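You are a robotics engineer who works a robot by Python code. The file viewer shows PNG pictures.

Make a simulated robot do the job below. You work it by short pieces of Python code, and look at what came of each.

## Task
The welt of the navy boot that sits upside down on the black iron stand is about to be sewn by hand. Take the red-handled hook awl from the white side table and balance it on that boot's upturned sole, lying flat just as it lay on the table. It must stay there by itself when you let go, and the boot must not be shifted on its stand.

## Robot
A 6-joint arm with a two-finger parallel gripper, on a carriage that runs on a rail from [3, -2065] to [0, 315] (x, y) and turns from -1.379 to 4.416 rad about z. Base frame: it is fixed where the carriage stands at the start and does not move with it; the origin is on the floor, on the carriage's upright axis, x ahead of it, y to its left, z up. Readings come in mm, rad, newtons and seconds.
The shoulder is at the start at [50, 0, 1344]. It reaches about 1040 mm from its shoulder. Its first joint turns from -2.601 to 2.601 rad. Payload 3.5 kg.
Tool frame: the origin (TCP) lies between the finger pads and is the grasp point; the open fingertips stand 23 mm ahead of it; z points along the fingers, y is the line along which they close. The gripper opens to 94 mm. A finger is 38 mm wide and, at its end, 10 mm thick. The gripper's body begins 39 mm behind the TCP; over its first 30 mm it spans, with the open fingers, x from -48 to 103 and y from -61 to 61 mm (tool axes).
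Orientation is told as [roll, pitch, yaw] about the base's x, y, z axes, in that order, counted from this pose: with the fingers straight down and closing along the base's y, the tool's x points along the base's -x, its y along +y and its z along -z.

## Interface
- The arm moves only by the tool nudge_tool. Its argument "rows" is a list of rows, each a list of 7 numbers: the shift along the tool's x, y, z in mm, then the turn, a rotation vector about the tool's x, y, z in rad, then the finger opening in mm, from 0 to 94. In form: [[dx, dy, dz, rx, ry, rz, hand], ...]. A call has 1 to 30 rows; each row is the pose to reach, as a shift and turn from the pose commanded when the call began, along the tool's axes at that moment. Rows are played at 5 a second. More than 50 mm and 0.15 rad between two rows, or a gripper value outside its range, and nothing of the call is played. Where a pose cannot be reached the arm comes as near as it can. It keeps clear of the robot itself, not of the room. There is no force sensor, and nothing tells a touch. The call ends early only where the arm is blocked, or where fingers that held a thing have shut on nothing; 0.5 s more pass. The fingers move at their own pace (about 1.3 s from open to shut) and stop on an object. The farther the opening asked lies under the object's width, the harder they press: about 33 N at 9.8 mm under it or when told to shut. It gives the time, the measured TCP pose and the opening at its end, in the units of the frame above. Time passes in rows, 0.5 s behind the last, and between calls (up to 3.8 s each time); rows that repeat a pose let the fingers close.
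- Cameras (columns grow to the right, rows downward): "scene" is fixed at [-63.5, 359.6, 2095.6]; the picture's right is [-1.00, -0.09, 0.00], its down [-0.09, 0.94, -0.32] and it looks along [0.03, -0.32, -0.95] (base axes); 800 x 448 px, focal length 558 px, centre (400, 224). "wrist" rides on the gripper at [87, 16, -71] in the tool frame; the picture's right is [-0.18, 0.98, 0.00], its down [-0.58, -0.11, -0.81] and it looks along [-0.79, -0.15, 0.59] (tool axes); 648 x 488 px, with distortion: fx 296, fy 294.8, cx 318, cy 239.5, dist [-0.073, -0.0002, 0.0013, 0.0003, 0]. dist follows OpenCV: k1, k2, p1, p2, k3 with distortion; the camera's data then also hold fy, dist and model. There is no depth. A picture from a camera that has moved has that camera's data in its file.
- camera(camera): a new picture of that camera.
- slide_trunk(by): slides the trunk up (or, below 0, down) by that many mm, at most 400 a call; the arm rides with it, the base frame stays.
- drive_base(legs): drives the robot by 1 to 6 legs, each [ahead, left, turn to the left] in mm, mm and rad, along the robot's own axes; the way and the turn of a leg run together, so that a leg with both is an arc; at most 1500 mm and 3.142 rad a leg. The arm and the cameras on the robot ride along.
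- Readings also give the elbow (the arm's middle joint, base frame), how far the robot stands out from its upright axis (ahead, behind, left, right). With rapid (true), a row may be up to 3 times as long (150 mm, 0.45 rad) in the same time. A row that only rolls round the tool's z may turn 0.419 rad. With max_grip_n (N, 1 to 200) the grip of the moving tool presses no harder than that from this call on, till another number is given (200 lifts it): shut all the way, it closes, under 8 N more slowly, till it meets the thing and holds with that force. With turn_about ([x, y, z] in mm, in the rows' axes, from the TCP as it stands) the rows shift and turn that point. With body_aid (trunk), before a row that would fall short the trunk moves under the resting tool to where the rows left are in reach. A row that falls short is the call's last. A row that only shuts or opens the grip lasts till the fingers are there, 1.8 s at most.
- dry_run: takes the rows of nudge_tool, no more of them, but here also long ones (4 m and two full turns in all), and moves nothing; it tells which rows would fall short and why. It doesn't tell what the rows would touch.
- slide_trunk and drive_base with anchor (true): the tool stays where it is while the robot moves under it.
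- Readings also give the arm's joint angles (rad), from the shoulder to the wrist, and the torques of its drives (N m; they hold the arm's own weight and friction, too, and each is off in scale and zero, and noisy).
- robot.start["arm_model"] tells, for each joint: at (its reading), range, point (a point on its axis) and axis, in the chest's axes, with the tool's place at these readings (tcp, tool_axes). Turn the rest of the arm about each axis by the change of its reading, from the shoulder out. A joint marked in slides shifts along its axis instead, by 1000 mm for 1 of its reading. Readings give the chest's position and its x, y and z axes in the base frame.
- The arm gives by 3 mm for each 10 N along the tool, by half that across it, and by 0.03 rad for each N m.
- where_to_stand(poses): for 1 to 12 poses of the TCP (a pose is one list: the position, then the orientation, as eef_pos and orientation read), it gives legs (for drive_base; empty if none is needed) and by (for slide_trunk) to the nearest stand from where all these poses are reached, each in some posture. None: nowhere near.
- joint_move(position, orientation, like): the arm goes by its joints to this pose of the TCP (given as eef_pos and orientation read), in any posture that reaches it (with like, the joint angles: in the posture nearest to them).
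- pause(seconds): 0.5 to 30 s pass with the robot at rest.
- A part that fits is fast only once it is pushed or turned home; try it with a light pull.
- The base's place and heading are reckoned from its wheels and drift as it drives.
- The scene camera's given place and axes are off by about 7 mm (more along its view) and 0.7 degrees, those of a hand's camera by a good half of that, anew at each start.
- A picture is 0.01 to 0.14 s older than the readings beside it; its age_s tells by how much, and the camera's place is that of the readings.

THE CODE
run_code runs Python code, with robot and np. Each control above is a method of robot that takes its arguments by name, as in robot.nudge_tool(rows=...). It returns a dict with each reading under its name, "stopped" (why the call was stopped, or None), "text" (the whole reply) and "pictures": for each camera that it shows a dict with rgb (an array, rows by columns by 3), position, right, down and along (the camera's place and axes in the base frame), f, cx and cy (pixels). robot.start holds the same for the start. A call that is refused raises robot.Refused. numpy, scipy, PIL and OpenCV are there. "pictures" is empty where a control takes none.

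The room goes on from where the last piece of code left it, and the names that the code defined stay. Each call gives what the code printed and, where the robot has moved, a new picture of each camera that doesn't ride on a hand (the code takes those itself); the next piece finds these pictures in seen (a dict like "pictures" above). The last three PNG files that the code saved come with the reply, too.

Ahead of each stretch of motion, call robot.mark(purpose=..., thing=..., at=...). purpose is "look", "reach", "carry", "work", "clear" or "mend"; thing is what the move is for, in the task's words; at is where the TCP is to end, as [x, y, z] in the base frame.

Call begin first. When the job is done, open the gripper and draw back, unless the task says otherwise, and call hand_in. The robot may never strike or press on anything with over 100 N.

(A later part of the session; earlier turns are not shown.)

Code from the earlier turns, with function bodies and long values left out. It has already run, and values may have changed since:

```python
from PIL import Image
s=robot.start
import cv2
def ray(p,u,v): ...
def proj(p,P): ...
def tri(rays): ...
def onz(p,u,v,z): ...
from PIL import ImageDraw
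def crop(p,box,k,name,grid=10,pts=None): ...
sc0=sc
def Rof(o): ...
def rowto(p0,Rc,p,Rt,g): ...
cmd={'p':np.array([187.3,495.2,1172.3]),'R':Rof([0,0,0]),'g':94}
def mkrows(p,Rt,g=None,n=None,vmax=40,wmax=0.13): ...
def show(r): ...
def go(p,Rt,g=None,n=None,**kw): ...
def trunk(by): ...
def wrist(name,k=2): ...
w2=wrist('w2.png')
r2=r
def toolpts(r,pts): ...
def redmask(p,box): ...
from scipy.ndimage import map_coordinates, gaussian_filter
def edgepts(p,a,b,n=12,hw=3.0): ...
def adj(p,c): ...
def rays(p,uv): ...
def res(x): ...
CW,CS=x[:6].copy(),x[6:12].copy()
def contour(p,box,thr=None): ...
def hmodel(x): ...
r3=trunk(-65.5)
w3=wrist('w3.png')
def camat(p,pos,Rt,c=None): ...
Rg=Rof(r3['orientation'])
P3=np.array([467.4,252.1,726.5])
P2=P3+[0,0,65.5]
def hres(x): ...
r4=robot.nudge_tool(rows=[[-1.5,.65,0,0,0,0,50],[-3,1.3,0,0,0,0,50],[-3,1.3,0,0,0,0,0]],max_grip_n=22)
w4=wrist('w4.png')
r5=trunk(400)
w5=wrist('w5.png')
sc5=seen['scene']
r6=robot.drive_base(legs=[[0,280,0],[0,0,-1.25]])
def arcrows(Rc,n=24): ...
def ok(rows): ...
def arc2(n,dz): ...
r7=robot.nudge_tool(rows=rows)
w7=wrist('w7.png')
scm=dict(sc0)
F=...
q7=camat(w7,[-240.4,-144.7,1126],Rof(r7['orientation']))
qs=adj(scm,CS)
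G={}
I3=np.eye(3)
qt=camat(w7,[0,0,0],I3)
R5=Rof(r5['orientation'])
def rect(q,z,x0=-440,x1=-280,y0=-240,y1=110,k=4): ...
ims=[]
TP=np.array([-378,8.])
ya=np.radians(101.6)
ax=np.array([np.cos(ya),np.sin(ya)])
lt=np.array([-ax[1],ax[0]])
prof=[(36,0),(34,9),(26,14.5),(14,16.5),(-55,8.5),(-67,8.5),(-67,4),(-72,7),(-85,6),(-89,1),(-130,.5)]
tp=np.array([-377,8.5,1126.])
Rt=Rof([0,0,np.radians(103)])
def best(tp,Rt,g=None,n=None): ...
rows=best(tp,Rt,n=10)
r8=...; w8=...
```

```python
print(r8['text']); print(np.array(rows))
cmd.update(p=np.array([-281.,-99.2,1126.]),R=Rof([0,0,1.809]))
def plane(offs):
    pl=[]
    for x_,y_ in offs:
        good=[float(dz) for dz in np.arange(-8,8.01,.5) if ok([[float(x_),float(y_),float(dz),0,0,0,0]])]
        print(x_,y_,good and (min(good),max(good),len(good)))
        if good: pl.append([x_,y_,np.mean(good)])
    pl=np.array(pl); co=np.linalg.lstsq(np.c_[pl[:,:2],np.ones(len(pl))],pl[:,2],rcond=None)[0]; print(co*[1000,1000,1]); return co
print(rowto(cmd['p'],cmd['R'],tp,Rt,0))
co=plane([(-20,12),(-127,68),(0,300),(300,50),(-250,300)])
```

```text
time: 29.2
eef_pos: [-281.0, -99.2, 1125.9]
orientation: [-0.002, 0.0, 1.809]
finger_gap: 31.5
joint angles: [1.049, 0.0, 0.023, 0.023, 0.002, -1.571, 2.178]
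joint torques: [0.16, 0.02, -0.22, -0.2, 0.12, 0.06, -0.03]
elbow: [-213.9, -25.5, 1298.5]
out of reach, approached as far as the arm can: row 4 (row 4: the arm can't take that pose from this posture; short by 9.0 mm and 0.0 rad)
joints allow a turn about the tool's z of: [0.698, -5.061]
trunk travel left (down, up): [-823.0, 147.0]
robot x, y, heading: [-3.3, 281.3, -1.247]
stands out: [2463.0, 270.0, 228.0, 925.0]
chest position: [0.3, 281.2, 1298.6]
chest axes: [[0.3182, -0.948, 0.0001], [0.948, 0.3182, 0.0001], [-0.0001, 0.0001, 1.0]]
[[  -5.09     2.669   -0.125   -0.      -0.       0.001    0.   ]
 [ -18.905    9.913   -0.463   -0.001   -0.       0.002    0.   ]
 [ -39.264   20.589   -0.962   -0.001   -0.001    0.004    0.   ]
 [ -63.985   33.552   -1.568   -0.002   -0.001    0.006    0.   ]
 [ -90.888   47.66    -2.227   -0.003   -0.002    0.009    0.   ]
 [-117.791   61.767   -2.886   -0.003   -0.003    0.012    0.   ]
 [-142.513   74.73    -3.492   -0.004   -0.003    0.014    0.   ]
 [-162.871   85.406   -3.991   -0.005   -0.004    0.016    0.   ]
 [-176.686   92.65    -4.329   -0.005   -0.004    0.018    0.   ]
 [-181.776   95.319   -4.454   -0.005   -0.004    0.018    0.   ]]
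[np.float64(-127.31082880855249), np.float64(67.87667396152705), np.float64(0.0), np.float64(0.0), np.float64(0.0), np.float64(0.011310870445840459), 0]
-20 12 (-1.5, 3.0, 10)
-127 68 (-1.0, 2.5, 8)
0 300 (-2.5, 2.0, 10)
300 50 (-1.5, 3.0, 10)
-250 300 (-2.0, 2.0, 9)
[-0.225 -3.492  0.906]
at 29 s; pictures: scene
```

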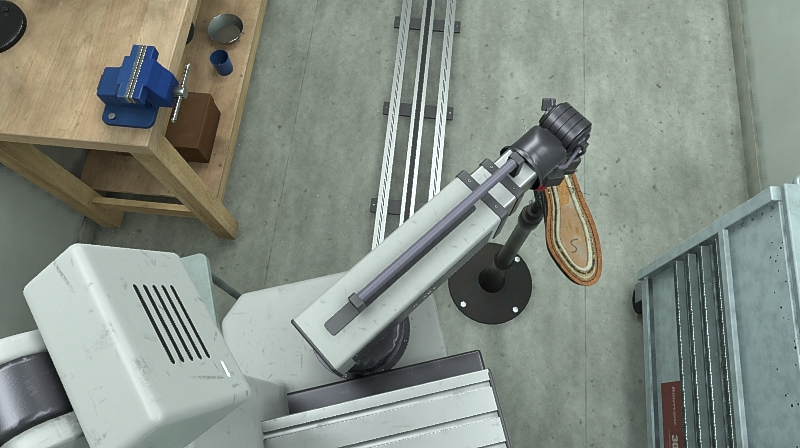

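```python
rows,_=mkrows(tp,Rt,0,8)
for rw in rows: rw[2]=0.5
print([ (dz,ok([rw[:2]+[dz]+rw[3:] for rw in rows])) for dz in (-1.,-.5,0.,.5,1.,1.5,2.)])
if ok(rows):
    robot.mark(purpose='carry',thing='red-handled hook awl',at=[-377,8.5,1126])
    r9=robot.nudge_tool(rows=rows); print(r9['text']); cmd.update(p=tp,R=Rt)
    w9=wrist('w9.png')
```

```text
[(-1.0, True), (-0.5, True), (0.0, True), (0.5, True), (1.0, True), (1.5, True), (2.0, True)]
time: 31.4
eef_pos: [-377.3, 10.5, 1126.6]
orientation: [0.001, 0.001, 1.801]
finger_gap: 31.5
joint angles: [1.377, 0.0, 0.026, 0.026, 0.0, -1.569, 1.859]
joint torques: [0.24, 0.03, -0.18, 0.22, 0.05, 0.02, 0.0]
elbow: [-292.0, 59.6, 1299.5]
joints allow a turn about the tool's z of: [1.047, -4.712]
trunk travel left (down, up): [-823.0, 147.0]
robot x, y, heading: [-3.3, 281.3, -1.247]
stands out: [2463.0, 270.0, 228.0, 925.0]
chest position: [0.4, 281.1, 1298.6]
chest axes: [[0.3182, -0.948, 0.0], [0.948, 0.3182, 0.0], [0.0, 0.0, 1.0]]
at 31 s; pictures: scene, w9.png
```

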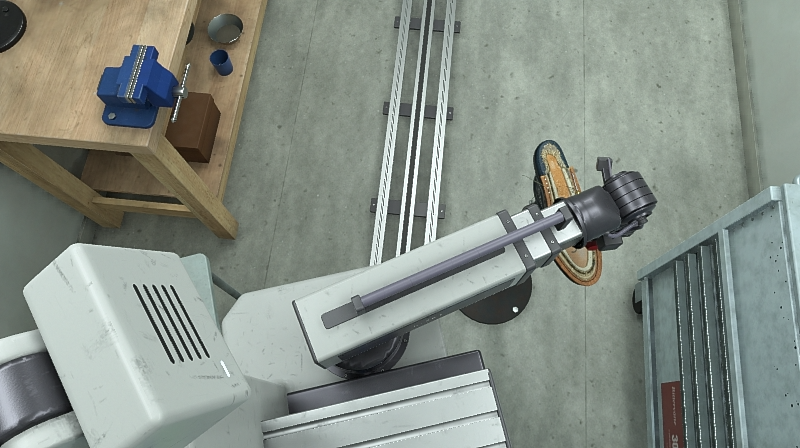

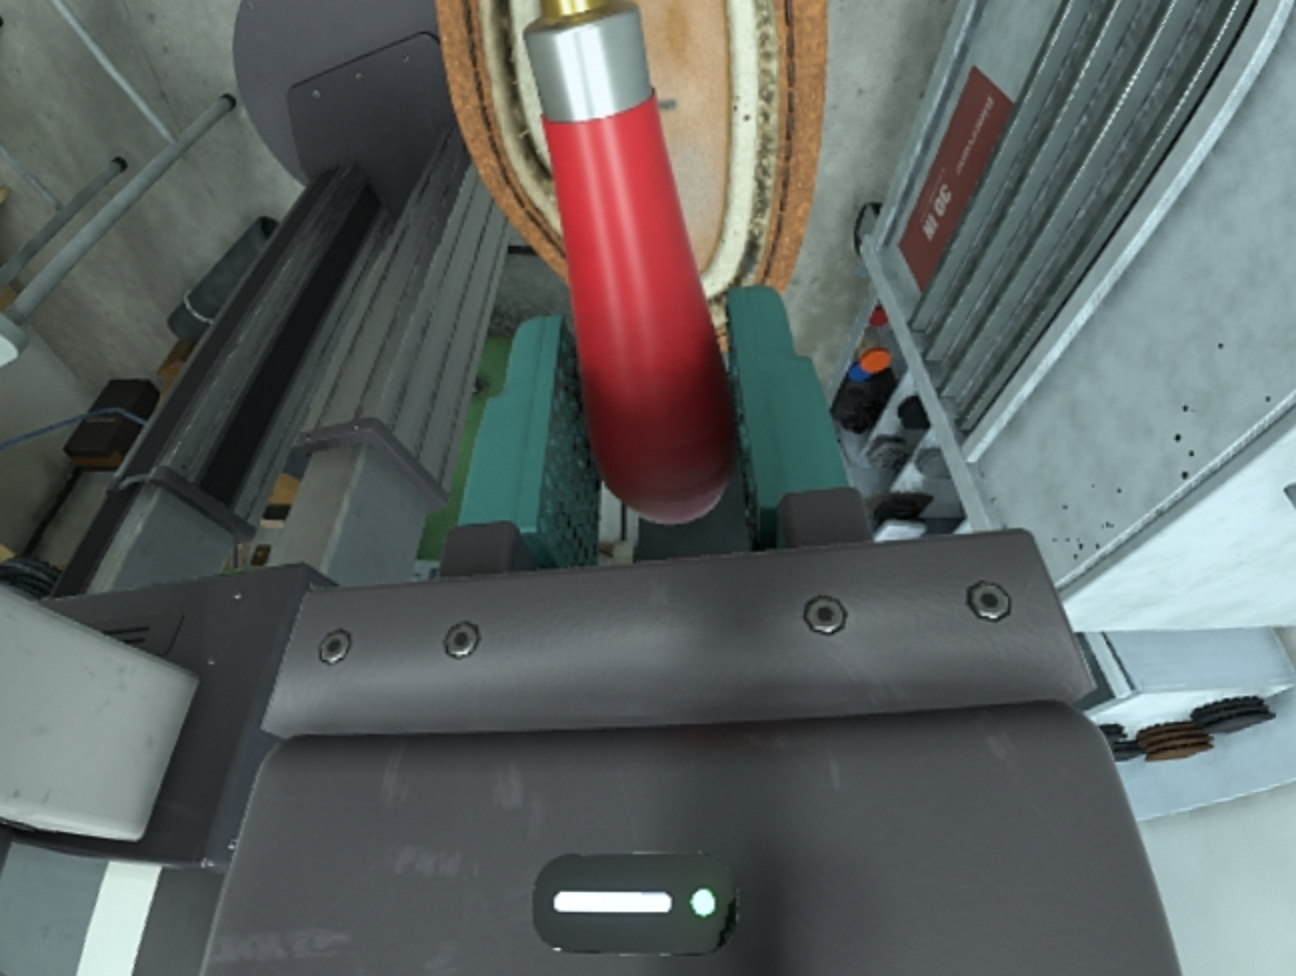

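```python
q8=camat(w8,[-281,-99.2,1126],Rof(r8['orientation'])); q9=camat(w9,[-377.3,10,1126],Rof(r9['orientation']))
print(adj(w8,CW)['position']-q8['position'],adj(w9,CW)['position']-q9['position'])
def overlay(qs_,z,TP,ya,name,**kw):
    ims=[];ax=np.array([np.cos(ya),np.sin(ya)]); lt=np.array([-ax[1],ax[0]])
    for q in qs_:
        im=Image.fromarray(rect(q,z,x0=-440,x1=-300,y0=-140,y1=100)); d=ImageDraw.Draw(im)
        pts=[TP+ax*a+lt*b for a,b in prof]+[TP+ax*a-lt*b for a,b in prof[::-1]]
        d.line([((p[0]+440)*4,(100-p[1])*4) for p in pts],fill='blue')
        for y in range(-120,101,20): d.text((2,(100-y)*4-5),str(y),fill='yellow')
        for x_ in range(-420,-300,20): d.text(((x_+440)*4-12,2),str(x_),fill='yellow')
        ims.append(np.array(im))
    Image.fromarray(np.hstack(ims)).save(name)
overlay([q7,q8,q9],1015,np.array([-377.3,10]),1.801,'a.png')
crop(w9,(300,0,430,160),7,'b.png'); crop(w8,(380,60,520,260),6,'c.png')
```

```text
[ 0.459 -0.738  1.535] [-0.926 -1.03   2.197]
at 31 s; pictures: a.png, b.png, c.png
```

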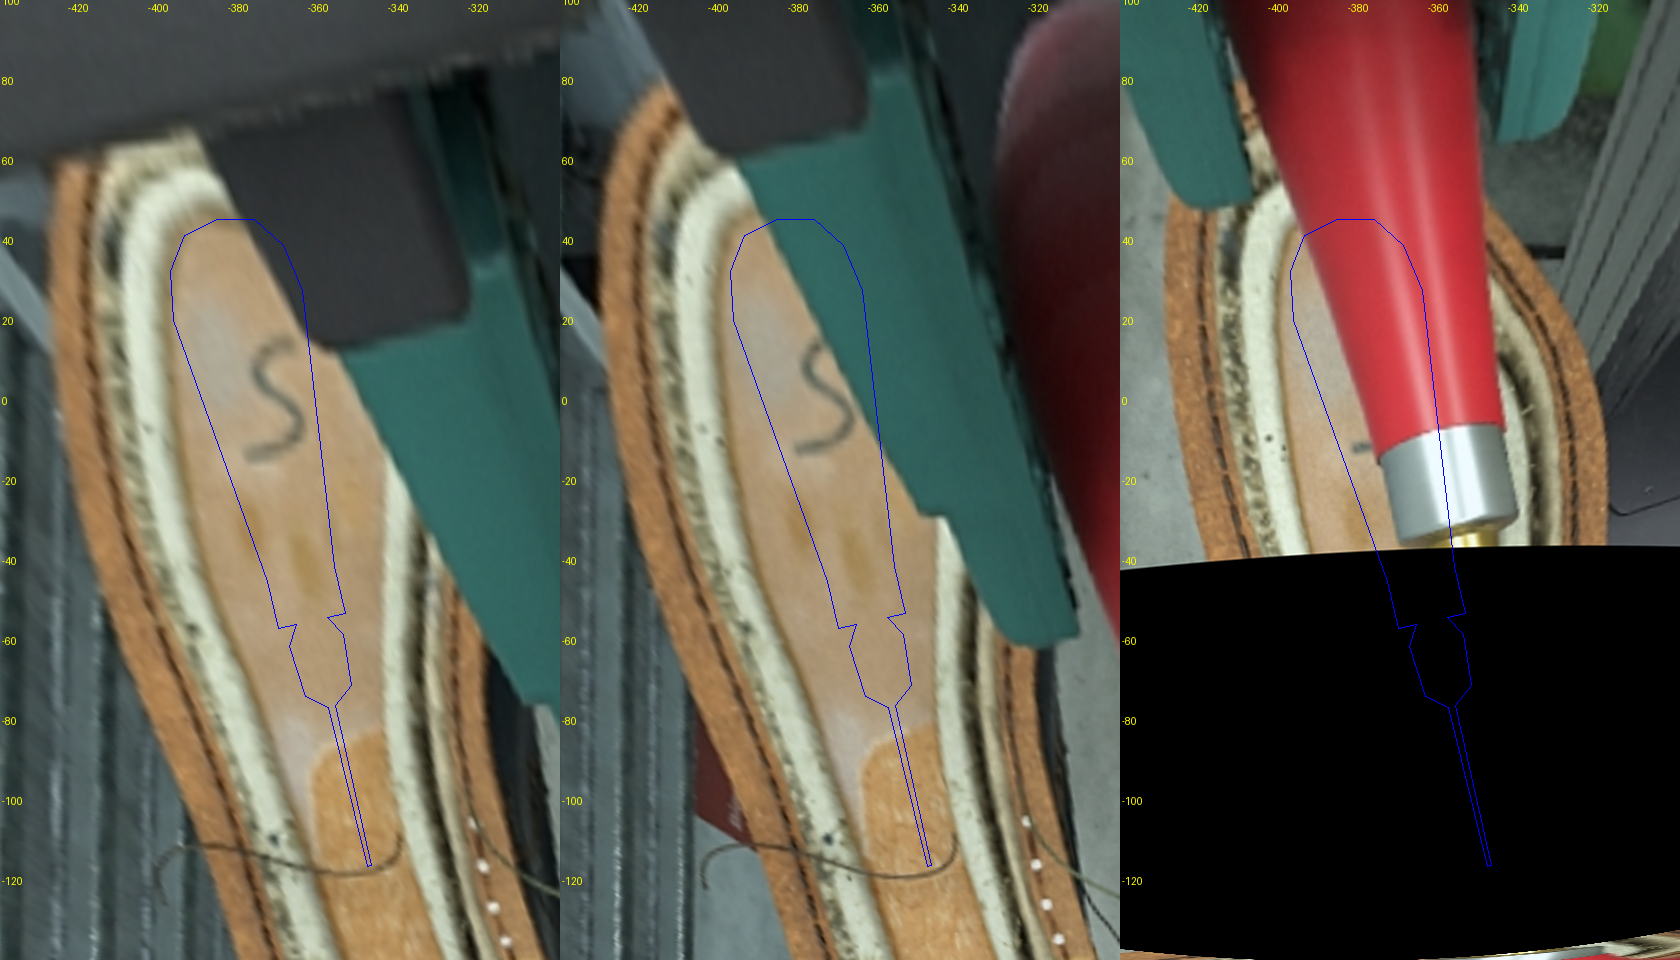

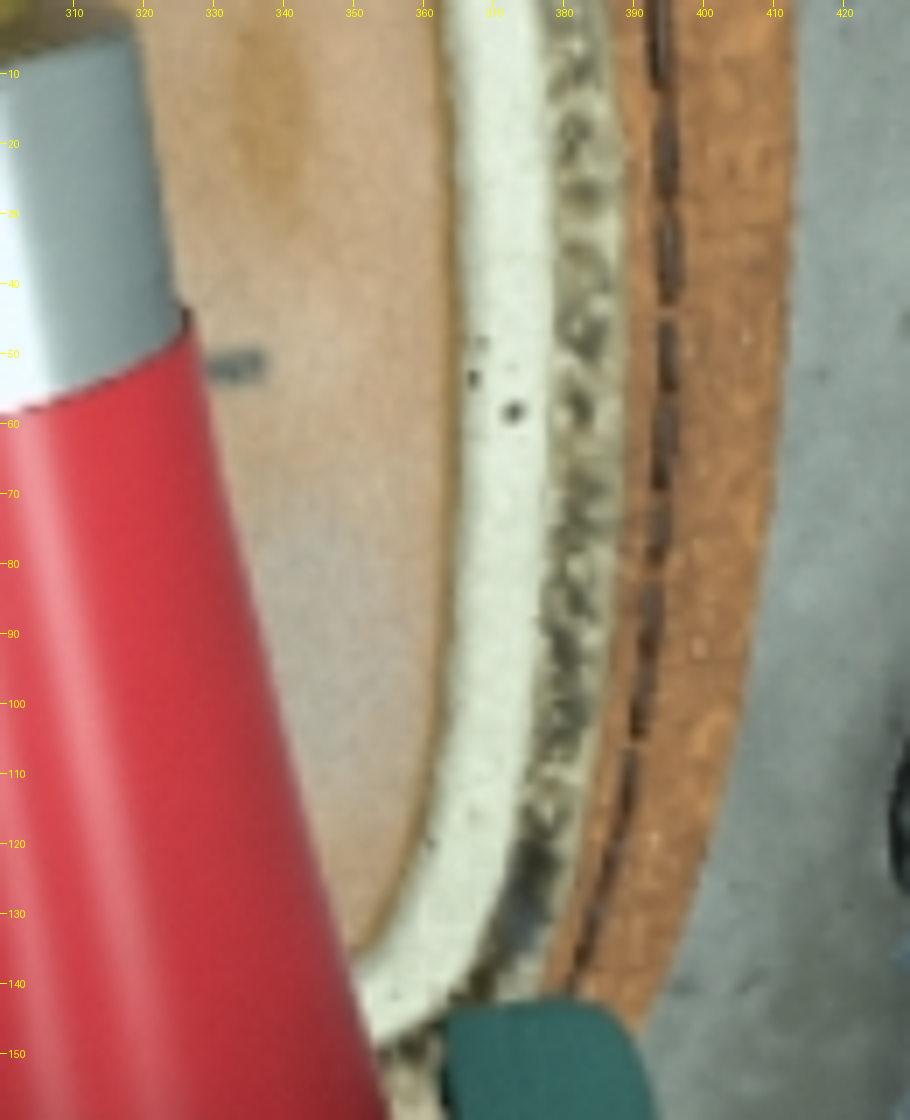

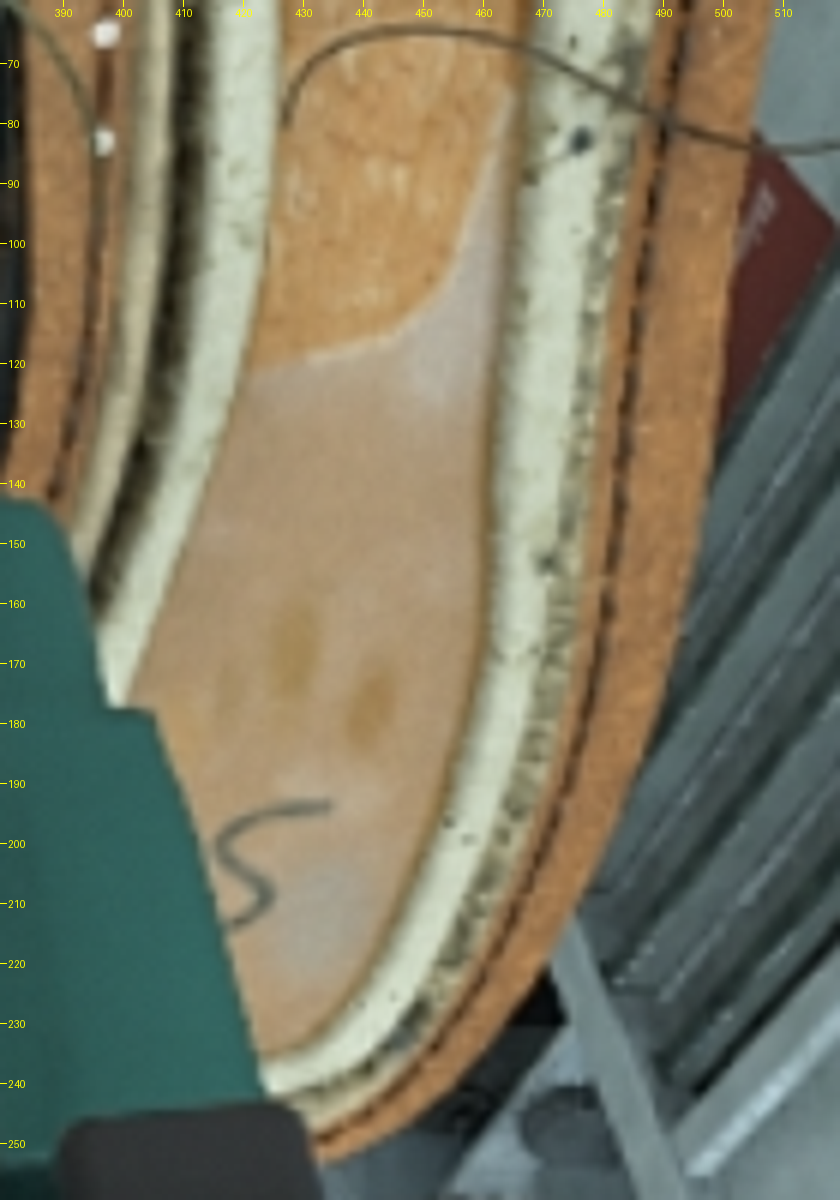

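```python
print('S0',tri([ray(q7,455,228.6),ray(q8,434.5,193.6),ray(q9,337.3,51.5)]))
print('dot',tri([ray(q7,474.4,234),ray(q8,457.2,199.3),ray(q9,372.8,58.3)]))
robot.mark(purpose='carry',thing='red-handled hook awl',at=[-377,10,1060])
r10=trunk(-66)
w10=wrist('w10.png')
crop(w10,(320,0,470,200),6,'b.png')
```

```text
S0 (array([-381.972,  -10.727, 1012.148]), [0.7674940407904709, 0.6292440042726799, 0.46982918468389967])
dot (array([-401.973,   -9.844, 1017.106]), [0.8773193851329354, 0.4842815448108969, 0.6575759483502949])
{'stopped': None, 'time': 32.5, 'eef_pos': [-377.3, 10.1, 1059.1], 'orientation': [0.001, 0.001, 1.801], 'finger_gap': 31.5, 'joint angles': [1.377, 0.0, 0.026, 0.026, 0.0, -1.569, 1.857], 'joint torques': [-0.03, 0.02, -0.05, 0.0, 0.04, 0.03, 0.0], 'robot x, y, heading': [-3.3, 281.3, -1.247], 'trunk travel left (down, up)': [-757.0, 213.0]}
at 33 s; pictures: scene, w10.png, b.png
```

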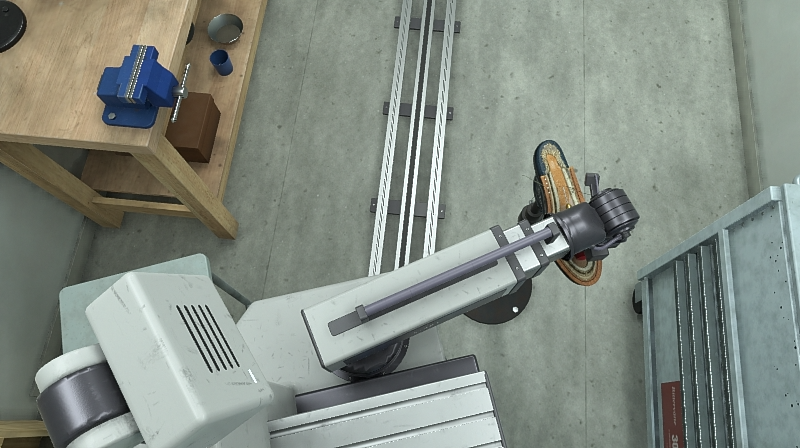

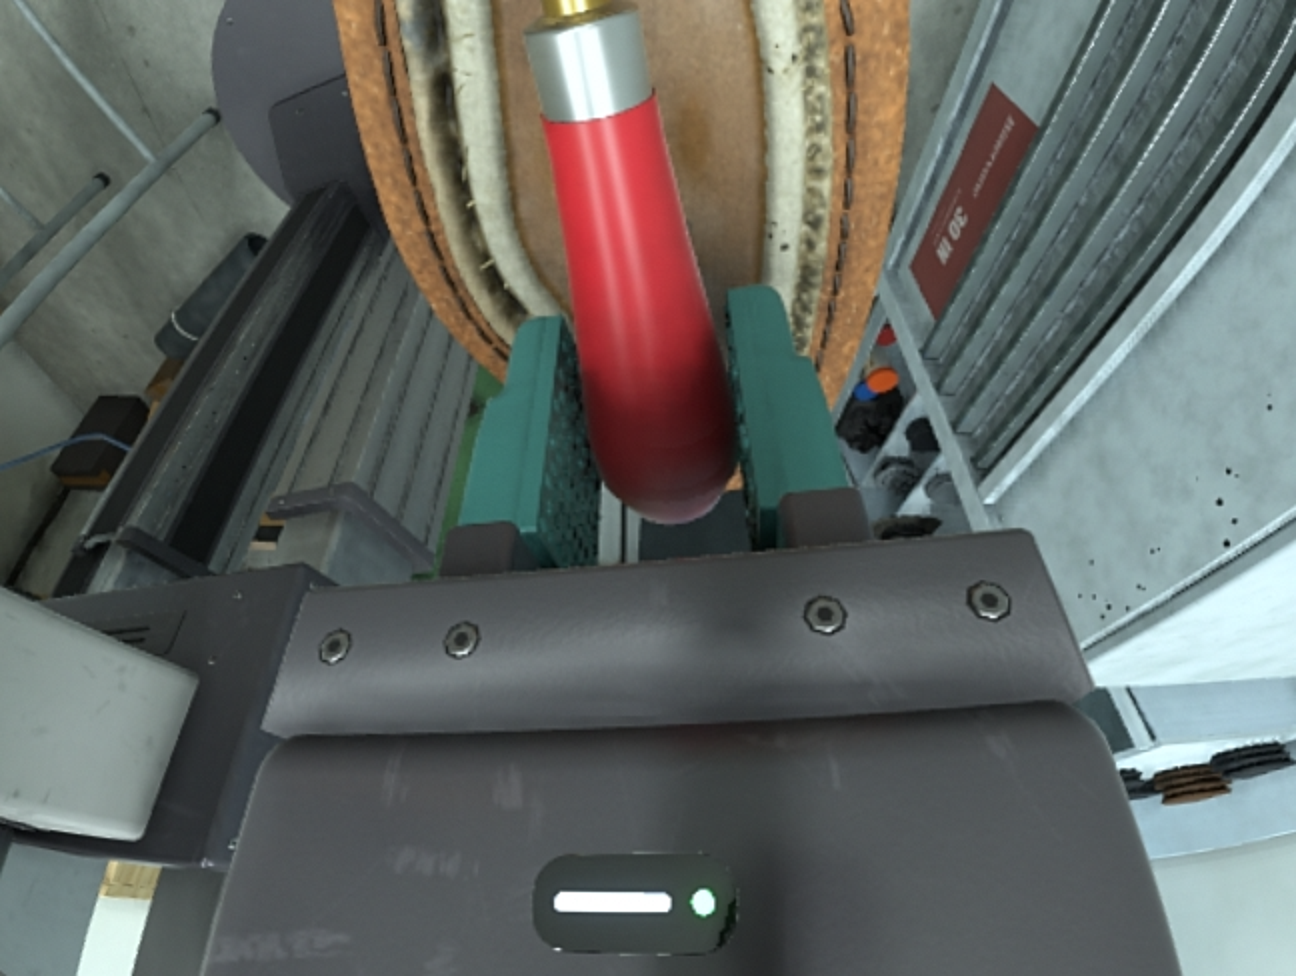

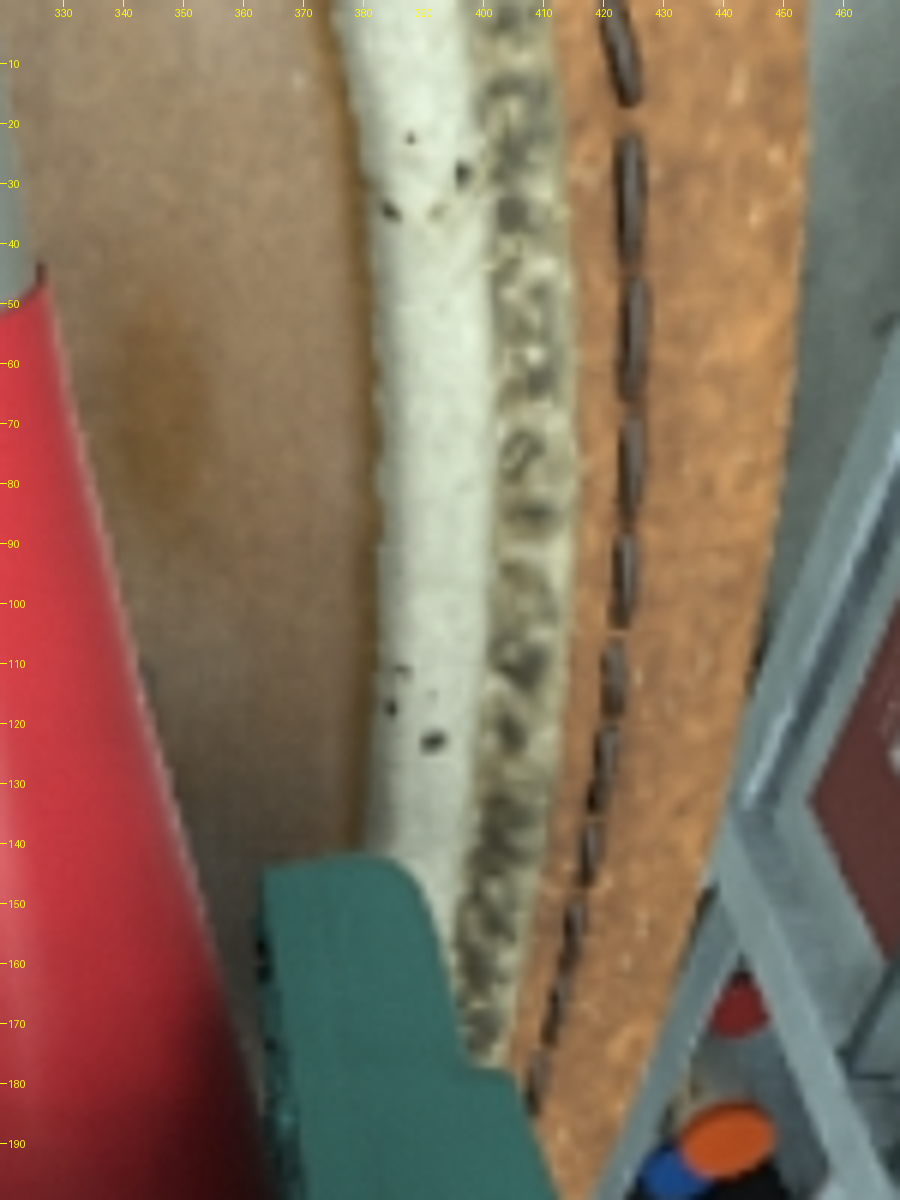

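```python
R9=Rof(r9['orientation']); q10=camat(w10,[-377.3,10,1060],R9)
print('dot',tri([ray(q9,372.8,58.3),ray(q10,391.5,122.8)]), tri([ray(q7,474.4,234),ray(q8,457.2,199.3),ray(q9,372.8,58.3),ray(q10,391.5,122.8)]))
print('dot b',tri([ray(q9,367.1,53.4),ray(q10,384.6,117.2)]))
print('stain',tri([ray(q7,461.5,217),ray(q8,441,177.5),ray(q9,338,15),ray(q10,346,68)]))
def sweep(qa,qb,box,zs,sig=(1,6),ch=None):
    uu,vv=np.meshgrid(np.arange(box[0],box[2]),np.arange(box[1],box[3])); d=rays(qa,np.c_[uu.ravel(),vv.ravel()])
    g=lambda q:(q['rgb'].astype(np.float32).mean(2) if ch is None else q['rgb'].astype(np.float32)@np.array(ch,np.float32))
    A=g(qa)[box[1]:box[3],box[0]:box[2]]; gb=g(qb)
    f=lambda I:(gaussian_filter(I,sig[0])-gaussian_filter(I,sig[1]))[4:-4,4:-4]
    A=f(A); out=[]
    for z in zs:
        P=qa['position']+d*((z-qa['position'][2])/d[:,2])[:,None]; uv=proj(qb,P).astype(np.float32).reshape(*uu.shape,2)
        out.append(np.corrcoef(A.ravel(),f(cv2.remap(gb,uv[...,0],uv[...,1],cv2.INTER_CUBIC)).ravel())[0,1])
    return float(zs[int(np.argmax(out))]),round(max(out),2)
qa,qb=camat(w3,P3,Rg),camat(w2,P2,Rg)
for box in [(470,70,560,130),(540,100,640,200),(570,200,640,290),(400,70,470,120),(140,75,250,110)]:
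    z,c=sweep(qa,qb,box,np.arange(686,704,.25)); print('table',box,726.5-z,c)
for box in [(380,70,402,138),(398,70,418,170),(415,70,440,140),(200,75,228,115),(222,75,252,130),(236,110,262,150)]:
    z,c=sweep(q10,q9,box,np.arange(1005,1028,.25)); print('rib',box,z,1060-z,c)
for box in [(424,90,455,125),(418,155,452,190),(416,185,445,212)]:
    print('insole 8/7',box,sweep(q8,q7,box,np.arange(1000,1028,.25),ch=(0,0,1)))
for box in [(466,72,490,125),(462,140,490,190),(450,190,472,212),(396,90,420,125)]:
    print('rib 8/7',box,sweep(q8,q7,box,np.arange(1000,1028,.25)))
overlay([q8,q9,q10],1016,np.array([-377.3,10]),1.801,'a.png')
```

```text
dot (array([-401.782,  -11.434, 1019.971]), [0.05980071633164618, 0.05980071633171097]) (array([-402.235,   -9.648, 1016.916]), [0.9649603127334496, 0.4049295297023541, 0.6483628116476424, 0.40006048864253685])
dot b (array([-398.138,  -14.083, 1020.464]), [0.016160992299056886, 0.01616099229909528])
stain (array([-380.708,  -29.363, 1012.253]), [1.0842782147288552, 0.476761784362214, 0.5760953077123949, 0.3509422440741446])
table (470, 70, 560, 130) 32.25 0.55
table (540, 100, 640, 200) 32.0 0.89
table (570, 200, 640, 290) 32.0 0.96
table (400, 70, 470, 120) 33.0 0.45
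table (140, 75, 250, 110) 29.25 0.36
rib (380, 70, 402, 138) 1020.5 39.5 0.95
rib (398, 70, 418, 170) 1020.0 40.0 0.97
rib (415, 70, 440, 140) 1018.5 41.5 0.97
rib (200, 75, 228, 115) 1019.25 40.75 0.97
rib (222, 75, 252, 130) 1019.75 40.25 0.93
rib (236, 110, 262, 150) 1019.25 40.75 0.94
insole 8/7 (424, 90, 455, 125) (1006.5, np.float64(0.93))
insole 8/7 (418, 155, 452, 190) (1002.5, np.float64(0.97))
insole 8/7 (416, 185, 445, 212) (1008.0, np.float64(0.92))
rib 8/7 (466, 72, 490, 125) (1011.25, np.float64(0.78))
rib 8/7 (462, 140, 490, 190) (1004.25, np.float64(0.87))
rib 8/7 (450, 190, 472, 212) (1005.5, np.float64(0.95))
rib 8/7 (396, 90, 420, 125) (1005.75, np.float64(0.99))
at 33 s; pictures: a.png
```

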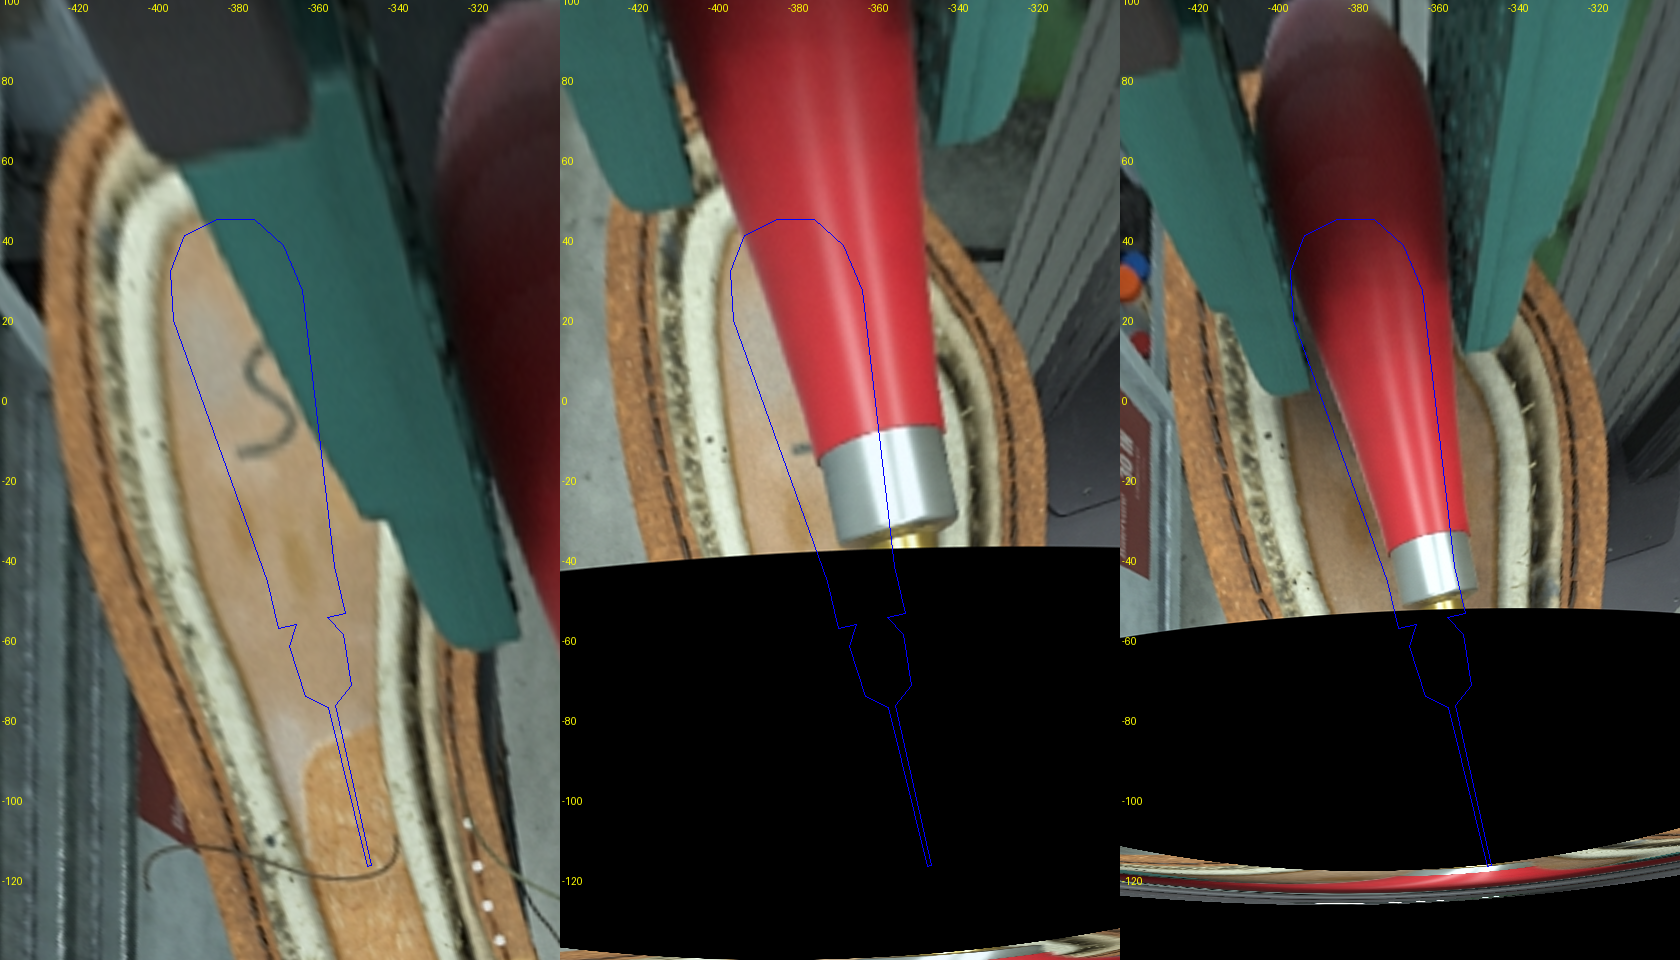

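```python
def shift(pa,pb,box):
    A=pa['rgb'][box[1]:box[3],box[0]:box[2]].astype(np.float32).mean(2);B=pb['rgb'][box[1]:box[3],box[0]:box[2]].astype(np.float32).mean(2)
    W=np.eye(2,3,dtype=np.float32); cc,W=cv2.findTransformECC(A,B,W,cv2.MOTION_TRANSLATION,(3,200,1e-7),None,3); return W[:,2].round(2),round(cc,3)
def dropped(pb,box,z=1020,ds=np.arange(-2,20,.1)):
    uu,vv=np.meshgrid(np.arange(box[0],box[2]),np.arange(box[1],box[3])); d=rays(q10,np.c_[uu.ravel(),vv.ravel()])
    P=q10['position']+d*((z-q10['position'][2])/d[:,2])[:,None]
    f=lambda I:(gaussian_filter(I,1)-gaussian_filter(I,6))[4:-4,4:-4]
    A=f(w10['rgb'].astype(np.float32).mean(2)[box[1]:box[3],box[0]:box[2]]); gb=pb['rgb'].astype(np.float32).mean(2); out=[]
    for dd in ds:
        uv=proj(q10,P+[0,0,dd]).astype(np.float32).reshape(*uu.shape,2)
        out.append(np.corrcoef(A.ravel(),f(cv2.remap(gb,uv[...,0],uv[...,1],cv2.INTER_CUBIC)).ravel())[0,1])
    return round(float(ds[int(np.argmax(out))]),2),round(float(max(out)),3)
def check(p):
    print('sole came nearer by',dropped(p,(378,10,435,110)),dropped(p,(195,10,250,120),1019.5))
    print('chest',shift(w10,p,(20,310,110,420)),'ferrule',shift(w10,p,(272,5,318,70)),'butt',shift(w10,p,(308,235,360,268)),'body',shift(w10,p,(150,300,520,360)))
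robot.mark(purpose='carry',thing='red-handled hook awl',at=[-377,10,1046])
r11=trunk(-10)
w11=wrist('w11.png'); check(w11)
```

```text
{'stopped': None, 'time': 33.2, 'eef_pos': [-377.7, 9.2, 1050.6], 'orientation': [0.001, 0.001, 1.801], 'finger_gap': 31.5, 'joint angles': [1.377, 0.0, 0.026, 0.026, 0.0, -1.569, 1.857], 'joint torques': [-0.02, 0.02, -0.02, 0.02, 0.04, 0.02, 0.0], 'robot x, y, heading': [-3.3, 281.3, -1.247], 'trunk travel left (down, up)': [-747.0, 223.0]}
sole came nearer by (8.8, 0.988) (8.6, 0.991)
chest (array([0.02, 0.02], dtype=float32), 1.0) ferrule (array([ 0.  , -0.02], dtype=float32), 0.999) butt (array([-0.07,  0.37], dtype=float32), 0.928) body (array([-0.02,  0.02], dtype=float32), 1.0)
at 33 s; pictures: scene, w11.png
```

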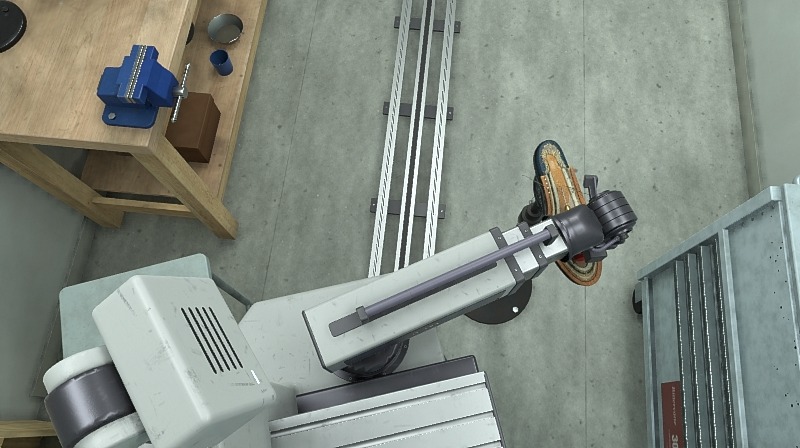

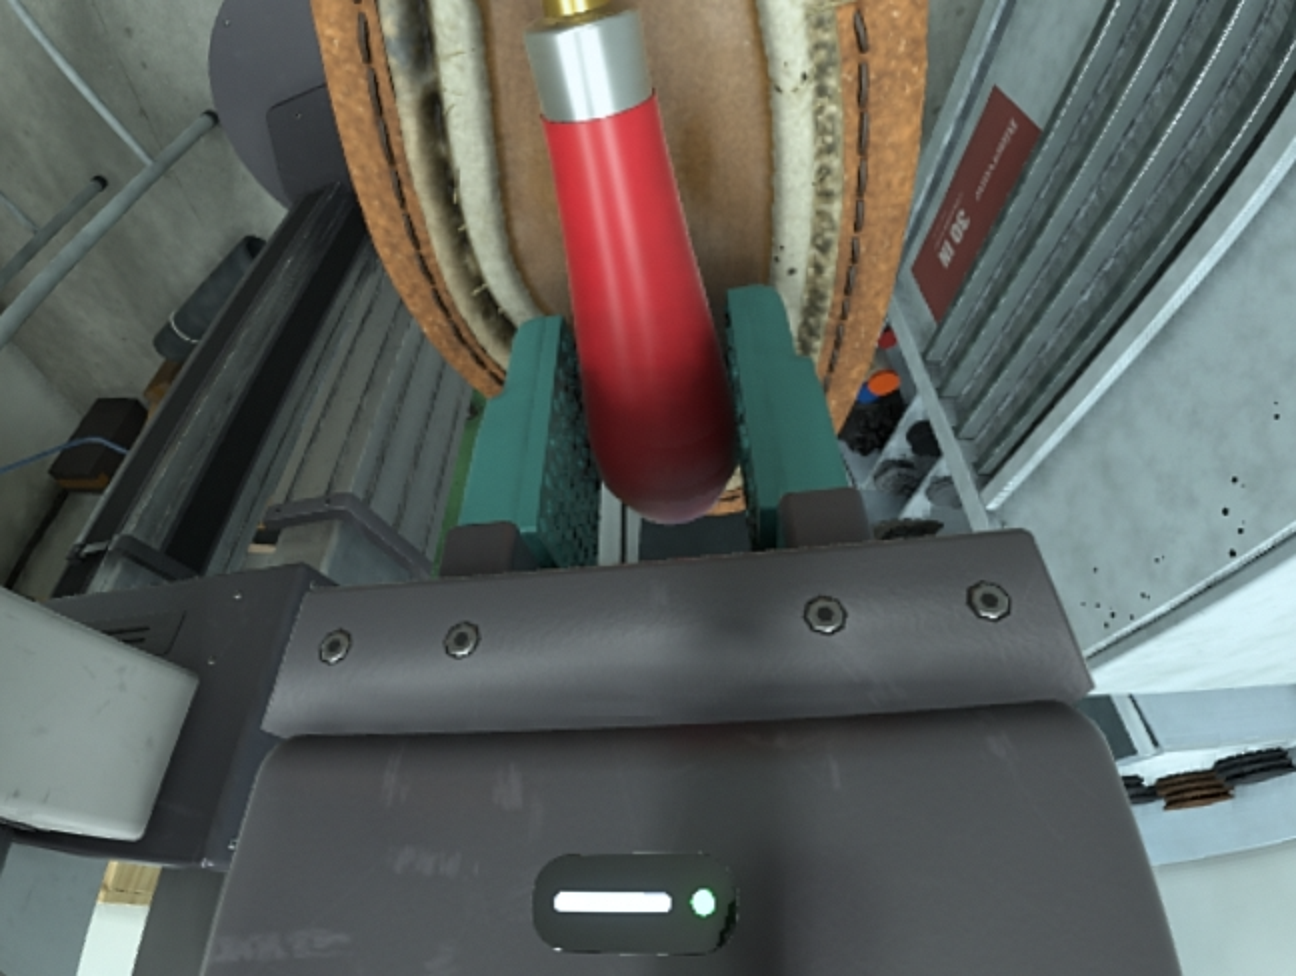

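```python
for rr in (s,r2,r3,r4,r5,r9,r10,r11): print(rr['time'],rr['chest position'],rr['eef_pos'],rr['trunk travel left (down, up)'])
rc=robot.camera(camera='wrist'); print(rc['text']); w11b=rc['pictures']['wrist']; check(w11b)
for nm,box in (('cab',(520,20,640,260)),('label',(462,50,520,150)),('base',(108,0,150,90))):
    print(nm,shift(w10,w11,box),shift(w11,w11b,box))
def track(pa,pb,pts,guess=None):
    a=cv2.cvtColor(pa['rgb'],cv2.COLOR_RGB2GRAY);b=cv2.cvtColor(pb['rgb'],cv2.COLOR_RGB2GRAY); pts=np.array(pts,np.float32).reshape(-1,1,2)
    g=pts.copy() if guess is None else np.array(guess,np.float32).reshape(-1,1,2)
    return cv2.calcOpticalFlowPyrLK(a,b,pts,g,winSize=(15,15),maxLevel=0,flags=cv2.OPTFLOW_USE_INITIAL_FLOW)[0][:,0]
p10=[(610,251),(613,272),(497,43),(440,191)]
print(track(w10,w9,p10,[(588.5,218.5),(592,237),(488,34),(437,180)])-p10, track(w10,w11,p10,[(612.5,255),(616,276),(498,44),(440.5,192)])-p10)
```

```text
0.0 [-0.0, 0.3, 1344.4] [187.1, 494.5, 1172.3] [-869.0, 101.0]
8.4 [-0.9, 0.0, 964.0] [466.8, 252.1, 790.8] [-489.0, 481.0]
9.8 [-0.0, -0.4, 899.3] [467.9, 252.0, 727.8] [-423.0, 547.0]
12.6 [-0.0, -0.4, 899.2] [469.9, 250.8, 726.1] [-423.0, 547.0]
17.5 [-0.0, 0.7, 1298.1] [469.7, 249.8, 1125.6] [-823.0, 147.0]
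31.4 [0.4, 281.1, 1298.6] [-377.3, 10.5, 1126.6] [-823.0, 147.0]
32.5 [-1.0, 280.2, 1231.2] [-377.3, 10.1, 1059.1] [-757.0, 213.0]
33.2 [-1.0, 281.5, 1221.5] [-377.7, 9.2, 1050.6] [-747.0, 223.0]
taken
sole came nearer by (8.8, 0.988) (8.6, 0.991)
chest (array([0.01, 0.02], dtype=float32), 1.0) ferrule (array([ 0.  , -0.02], dtype=float32), 0.999) butt (array([-0.04,  0.35], dtype=float32), 0.93) body (array([-0.02,  0.02], dtype=float32), 1.0)
cab (array([1.68, 4.2 ], dtype=float32), 0.98) (array([-0.,  0.], dtype=float32), 1.0)
label (array([1.2 , 1.61], dtype=float32), 0.967) (array([ 0., -0.], dtype=float32), 1.0)
base (array([-1.22,  1.09], dtype=float32), 0.941) (array([-0.  , -0.01], dtype=float32), 0.999)
[[-20.883 -32.414]
 [-21.059 -34.51 ]
 [ -9.062  -8.886]
 [ -3.418 -10.012]] [[2.873 4.661]
 [2.883 4.889]
 [1.242 0.944]
 [0.524 1.214]]
at 33 s; pictures: none, as the robot has not moved
```

```python
r12=trunk(-5); print(r12['chest position'])
w12=wrist('w12.png'); check(w12)
print(track(w10,w12,p10,[(614,258),(617,279),(499,44.5),(441,193)])-p10)
```

```text
{'stopped': None, 'time': 33.8, 'eef_pos': [-377.3, 10.2, 1045.5], 'orientation': [0.001, -0.001, 1.801], 'finger_gap': 31.5, 'joint angles': [1.375, 0.0, 0.026, 0.026, -0.002, -1.569, 1.859], 'joint torques': [-0.13, 0.01, -0.62, -0.74, 0.06, -0.11, 0.06], 'robot x, y, heading': [-3.3, 281.3, -1.247], 'trunk travel left (down, up)': [-742.0, 228.0]}
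[-0.3, 281.2, 1217.3]
sole came nearer by (13.4, 0.97) (12.9, 0.989)
chest (array([-0.07, -0.31], dtype=float32), 0.998) ferrule (array([-0.24,  1.55], dtype=float32), 0.996) butt (array([-0.43,  1.05], dtype=float32), 0.741) body (array([-0.  ,  0.02], dtype=float32), 0.999)
[[  3.817   6.138]
 [  3.865   6.353]
 [  1.625   0.445]
 [-19.261  21.716]]
at 34 s; pictures: scene, w12.png
```

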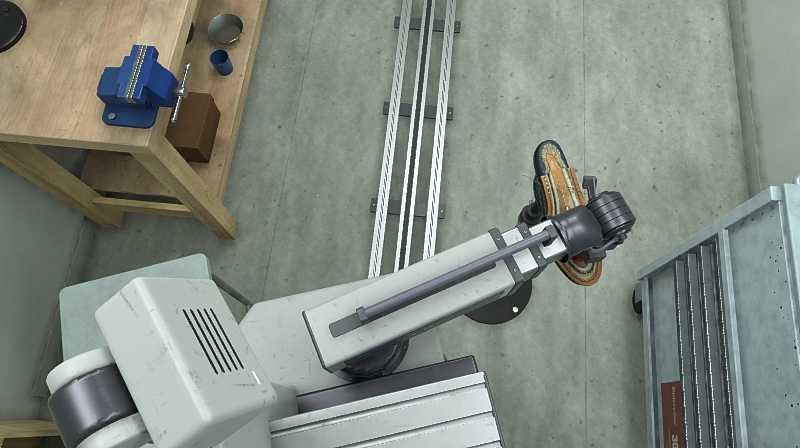

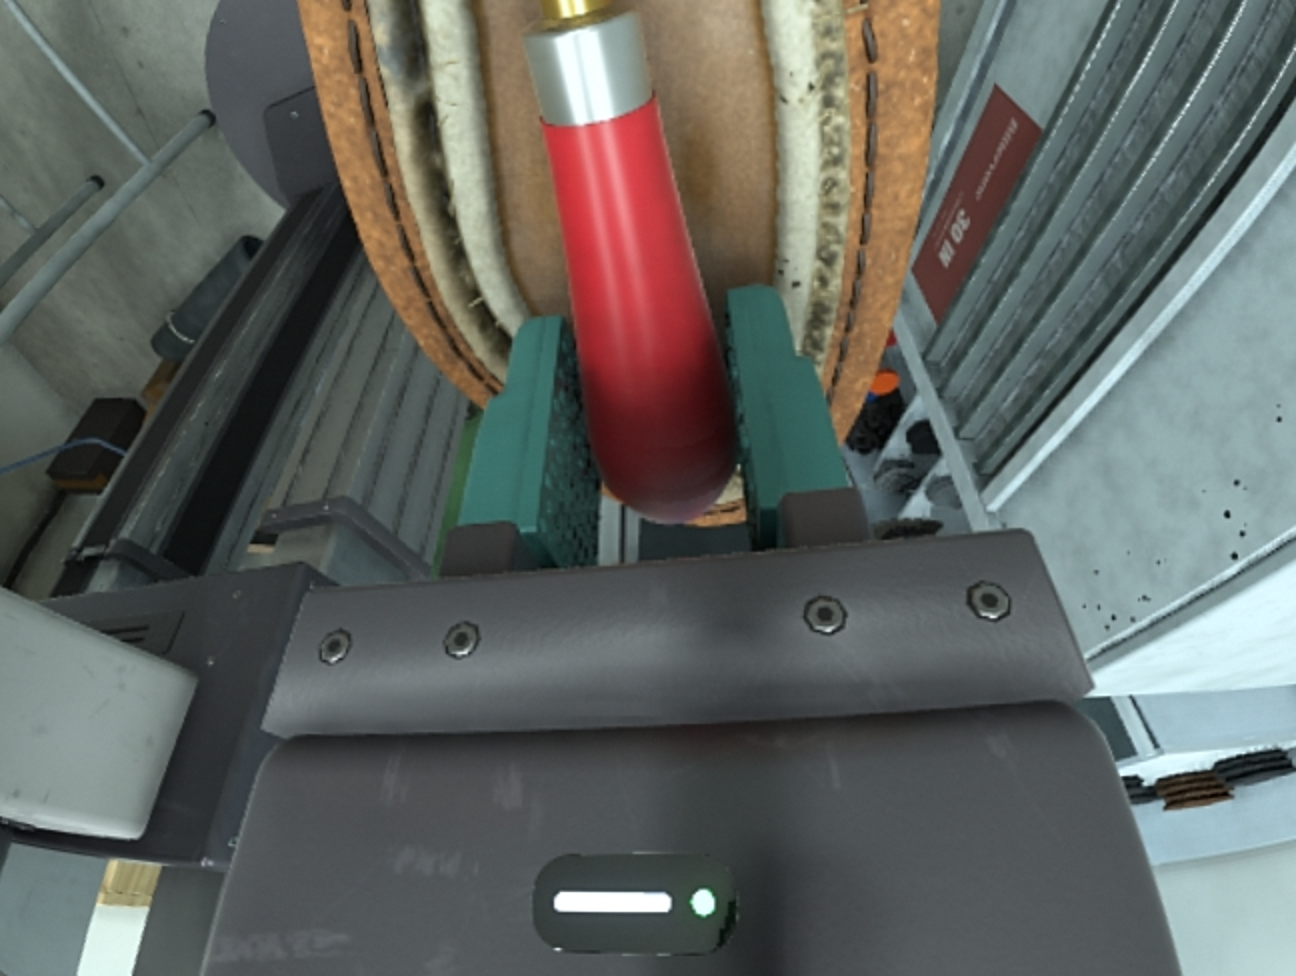

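```python
a=[]
for p in (w4,w11,w12):
    crop(p,(255,0,385,280),4,'t.png'); a.append(np.array(Image.open('t.png')))
    c=contour(p,(260,40,380,275),0.08); print(c[:,1].max(), (c[c[:,1]>255]).mean(0))
    for v in (70,100,130):
        l=edgepts(p,(272+(v-62)*.147-.5,v-4),(272+(v-62)*.147+.5,v+4),3)[:,0].mean(); rr=edgepts(p,(327+(v-46)*.25-1,v-4),(327+(v-46)*.25+1,v+4),3)[:,0].mean(); print(v,round(l,2),round(rr,2),round(rr-l,2))
Image.fromarray(np.hstack(a)).save('a.png')
import os; os.remove('t.png')
print(shift(w4,w10,(272,5,318,70)),shift(w5,w10,(272,5,318,70)),shift(w4,w12,(272,5,318,70)))
print(shift(sc0,seen['scene'],(530,136,580,190)))
```

```text
260.875 [335.375 259.169]
70 272.85 332.84 59.99
100 278.55 340.18 61.63
130 283.62 348.03 64.42
259.375 [345.625 257.363]
70 273.67 331.12 57.45
100 278.88 339.59 60.72
130 283.75 348.03 64.28
263.125 [348.898 260.186]
70 272.85 330.93 58.09
100 278.15 340.05 61.9
130 283.42 347.97 64.55
(array([ 2.93, -1.44], dtype=float32), 0.893) (array([ 3.86, -1.43], dtype=float32), 0.943) (array([2.65, 0.16], dtype=float32), 0.902)
(array([ 0.01, -0.09], dtype=float32), 0.994)
at 34 s; pictures: a.png
```

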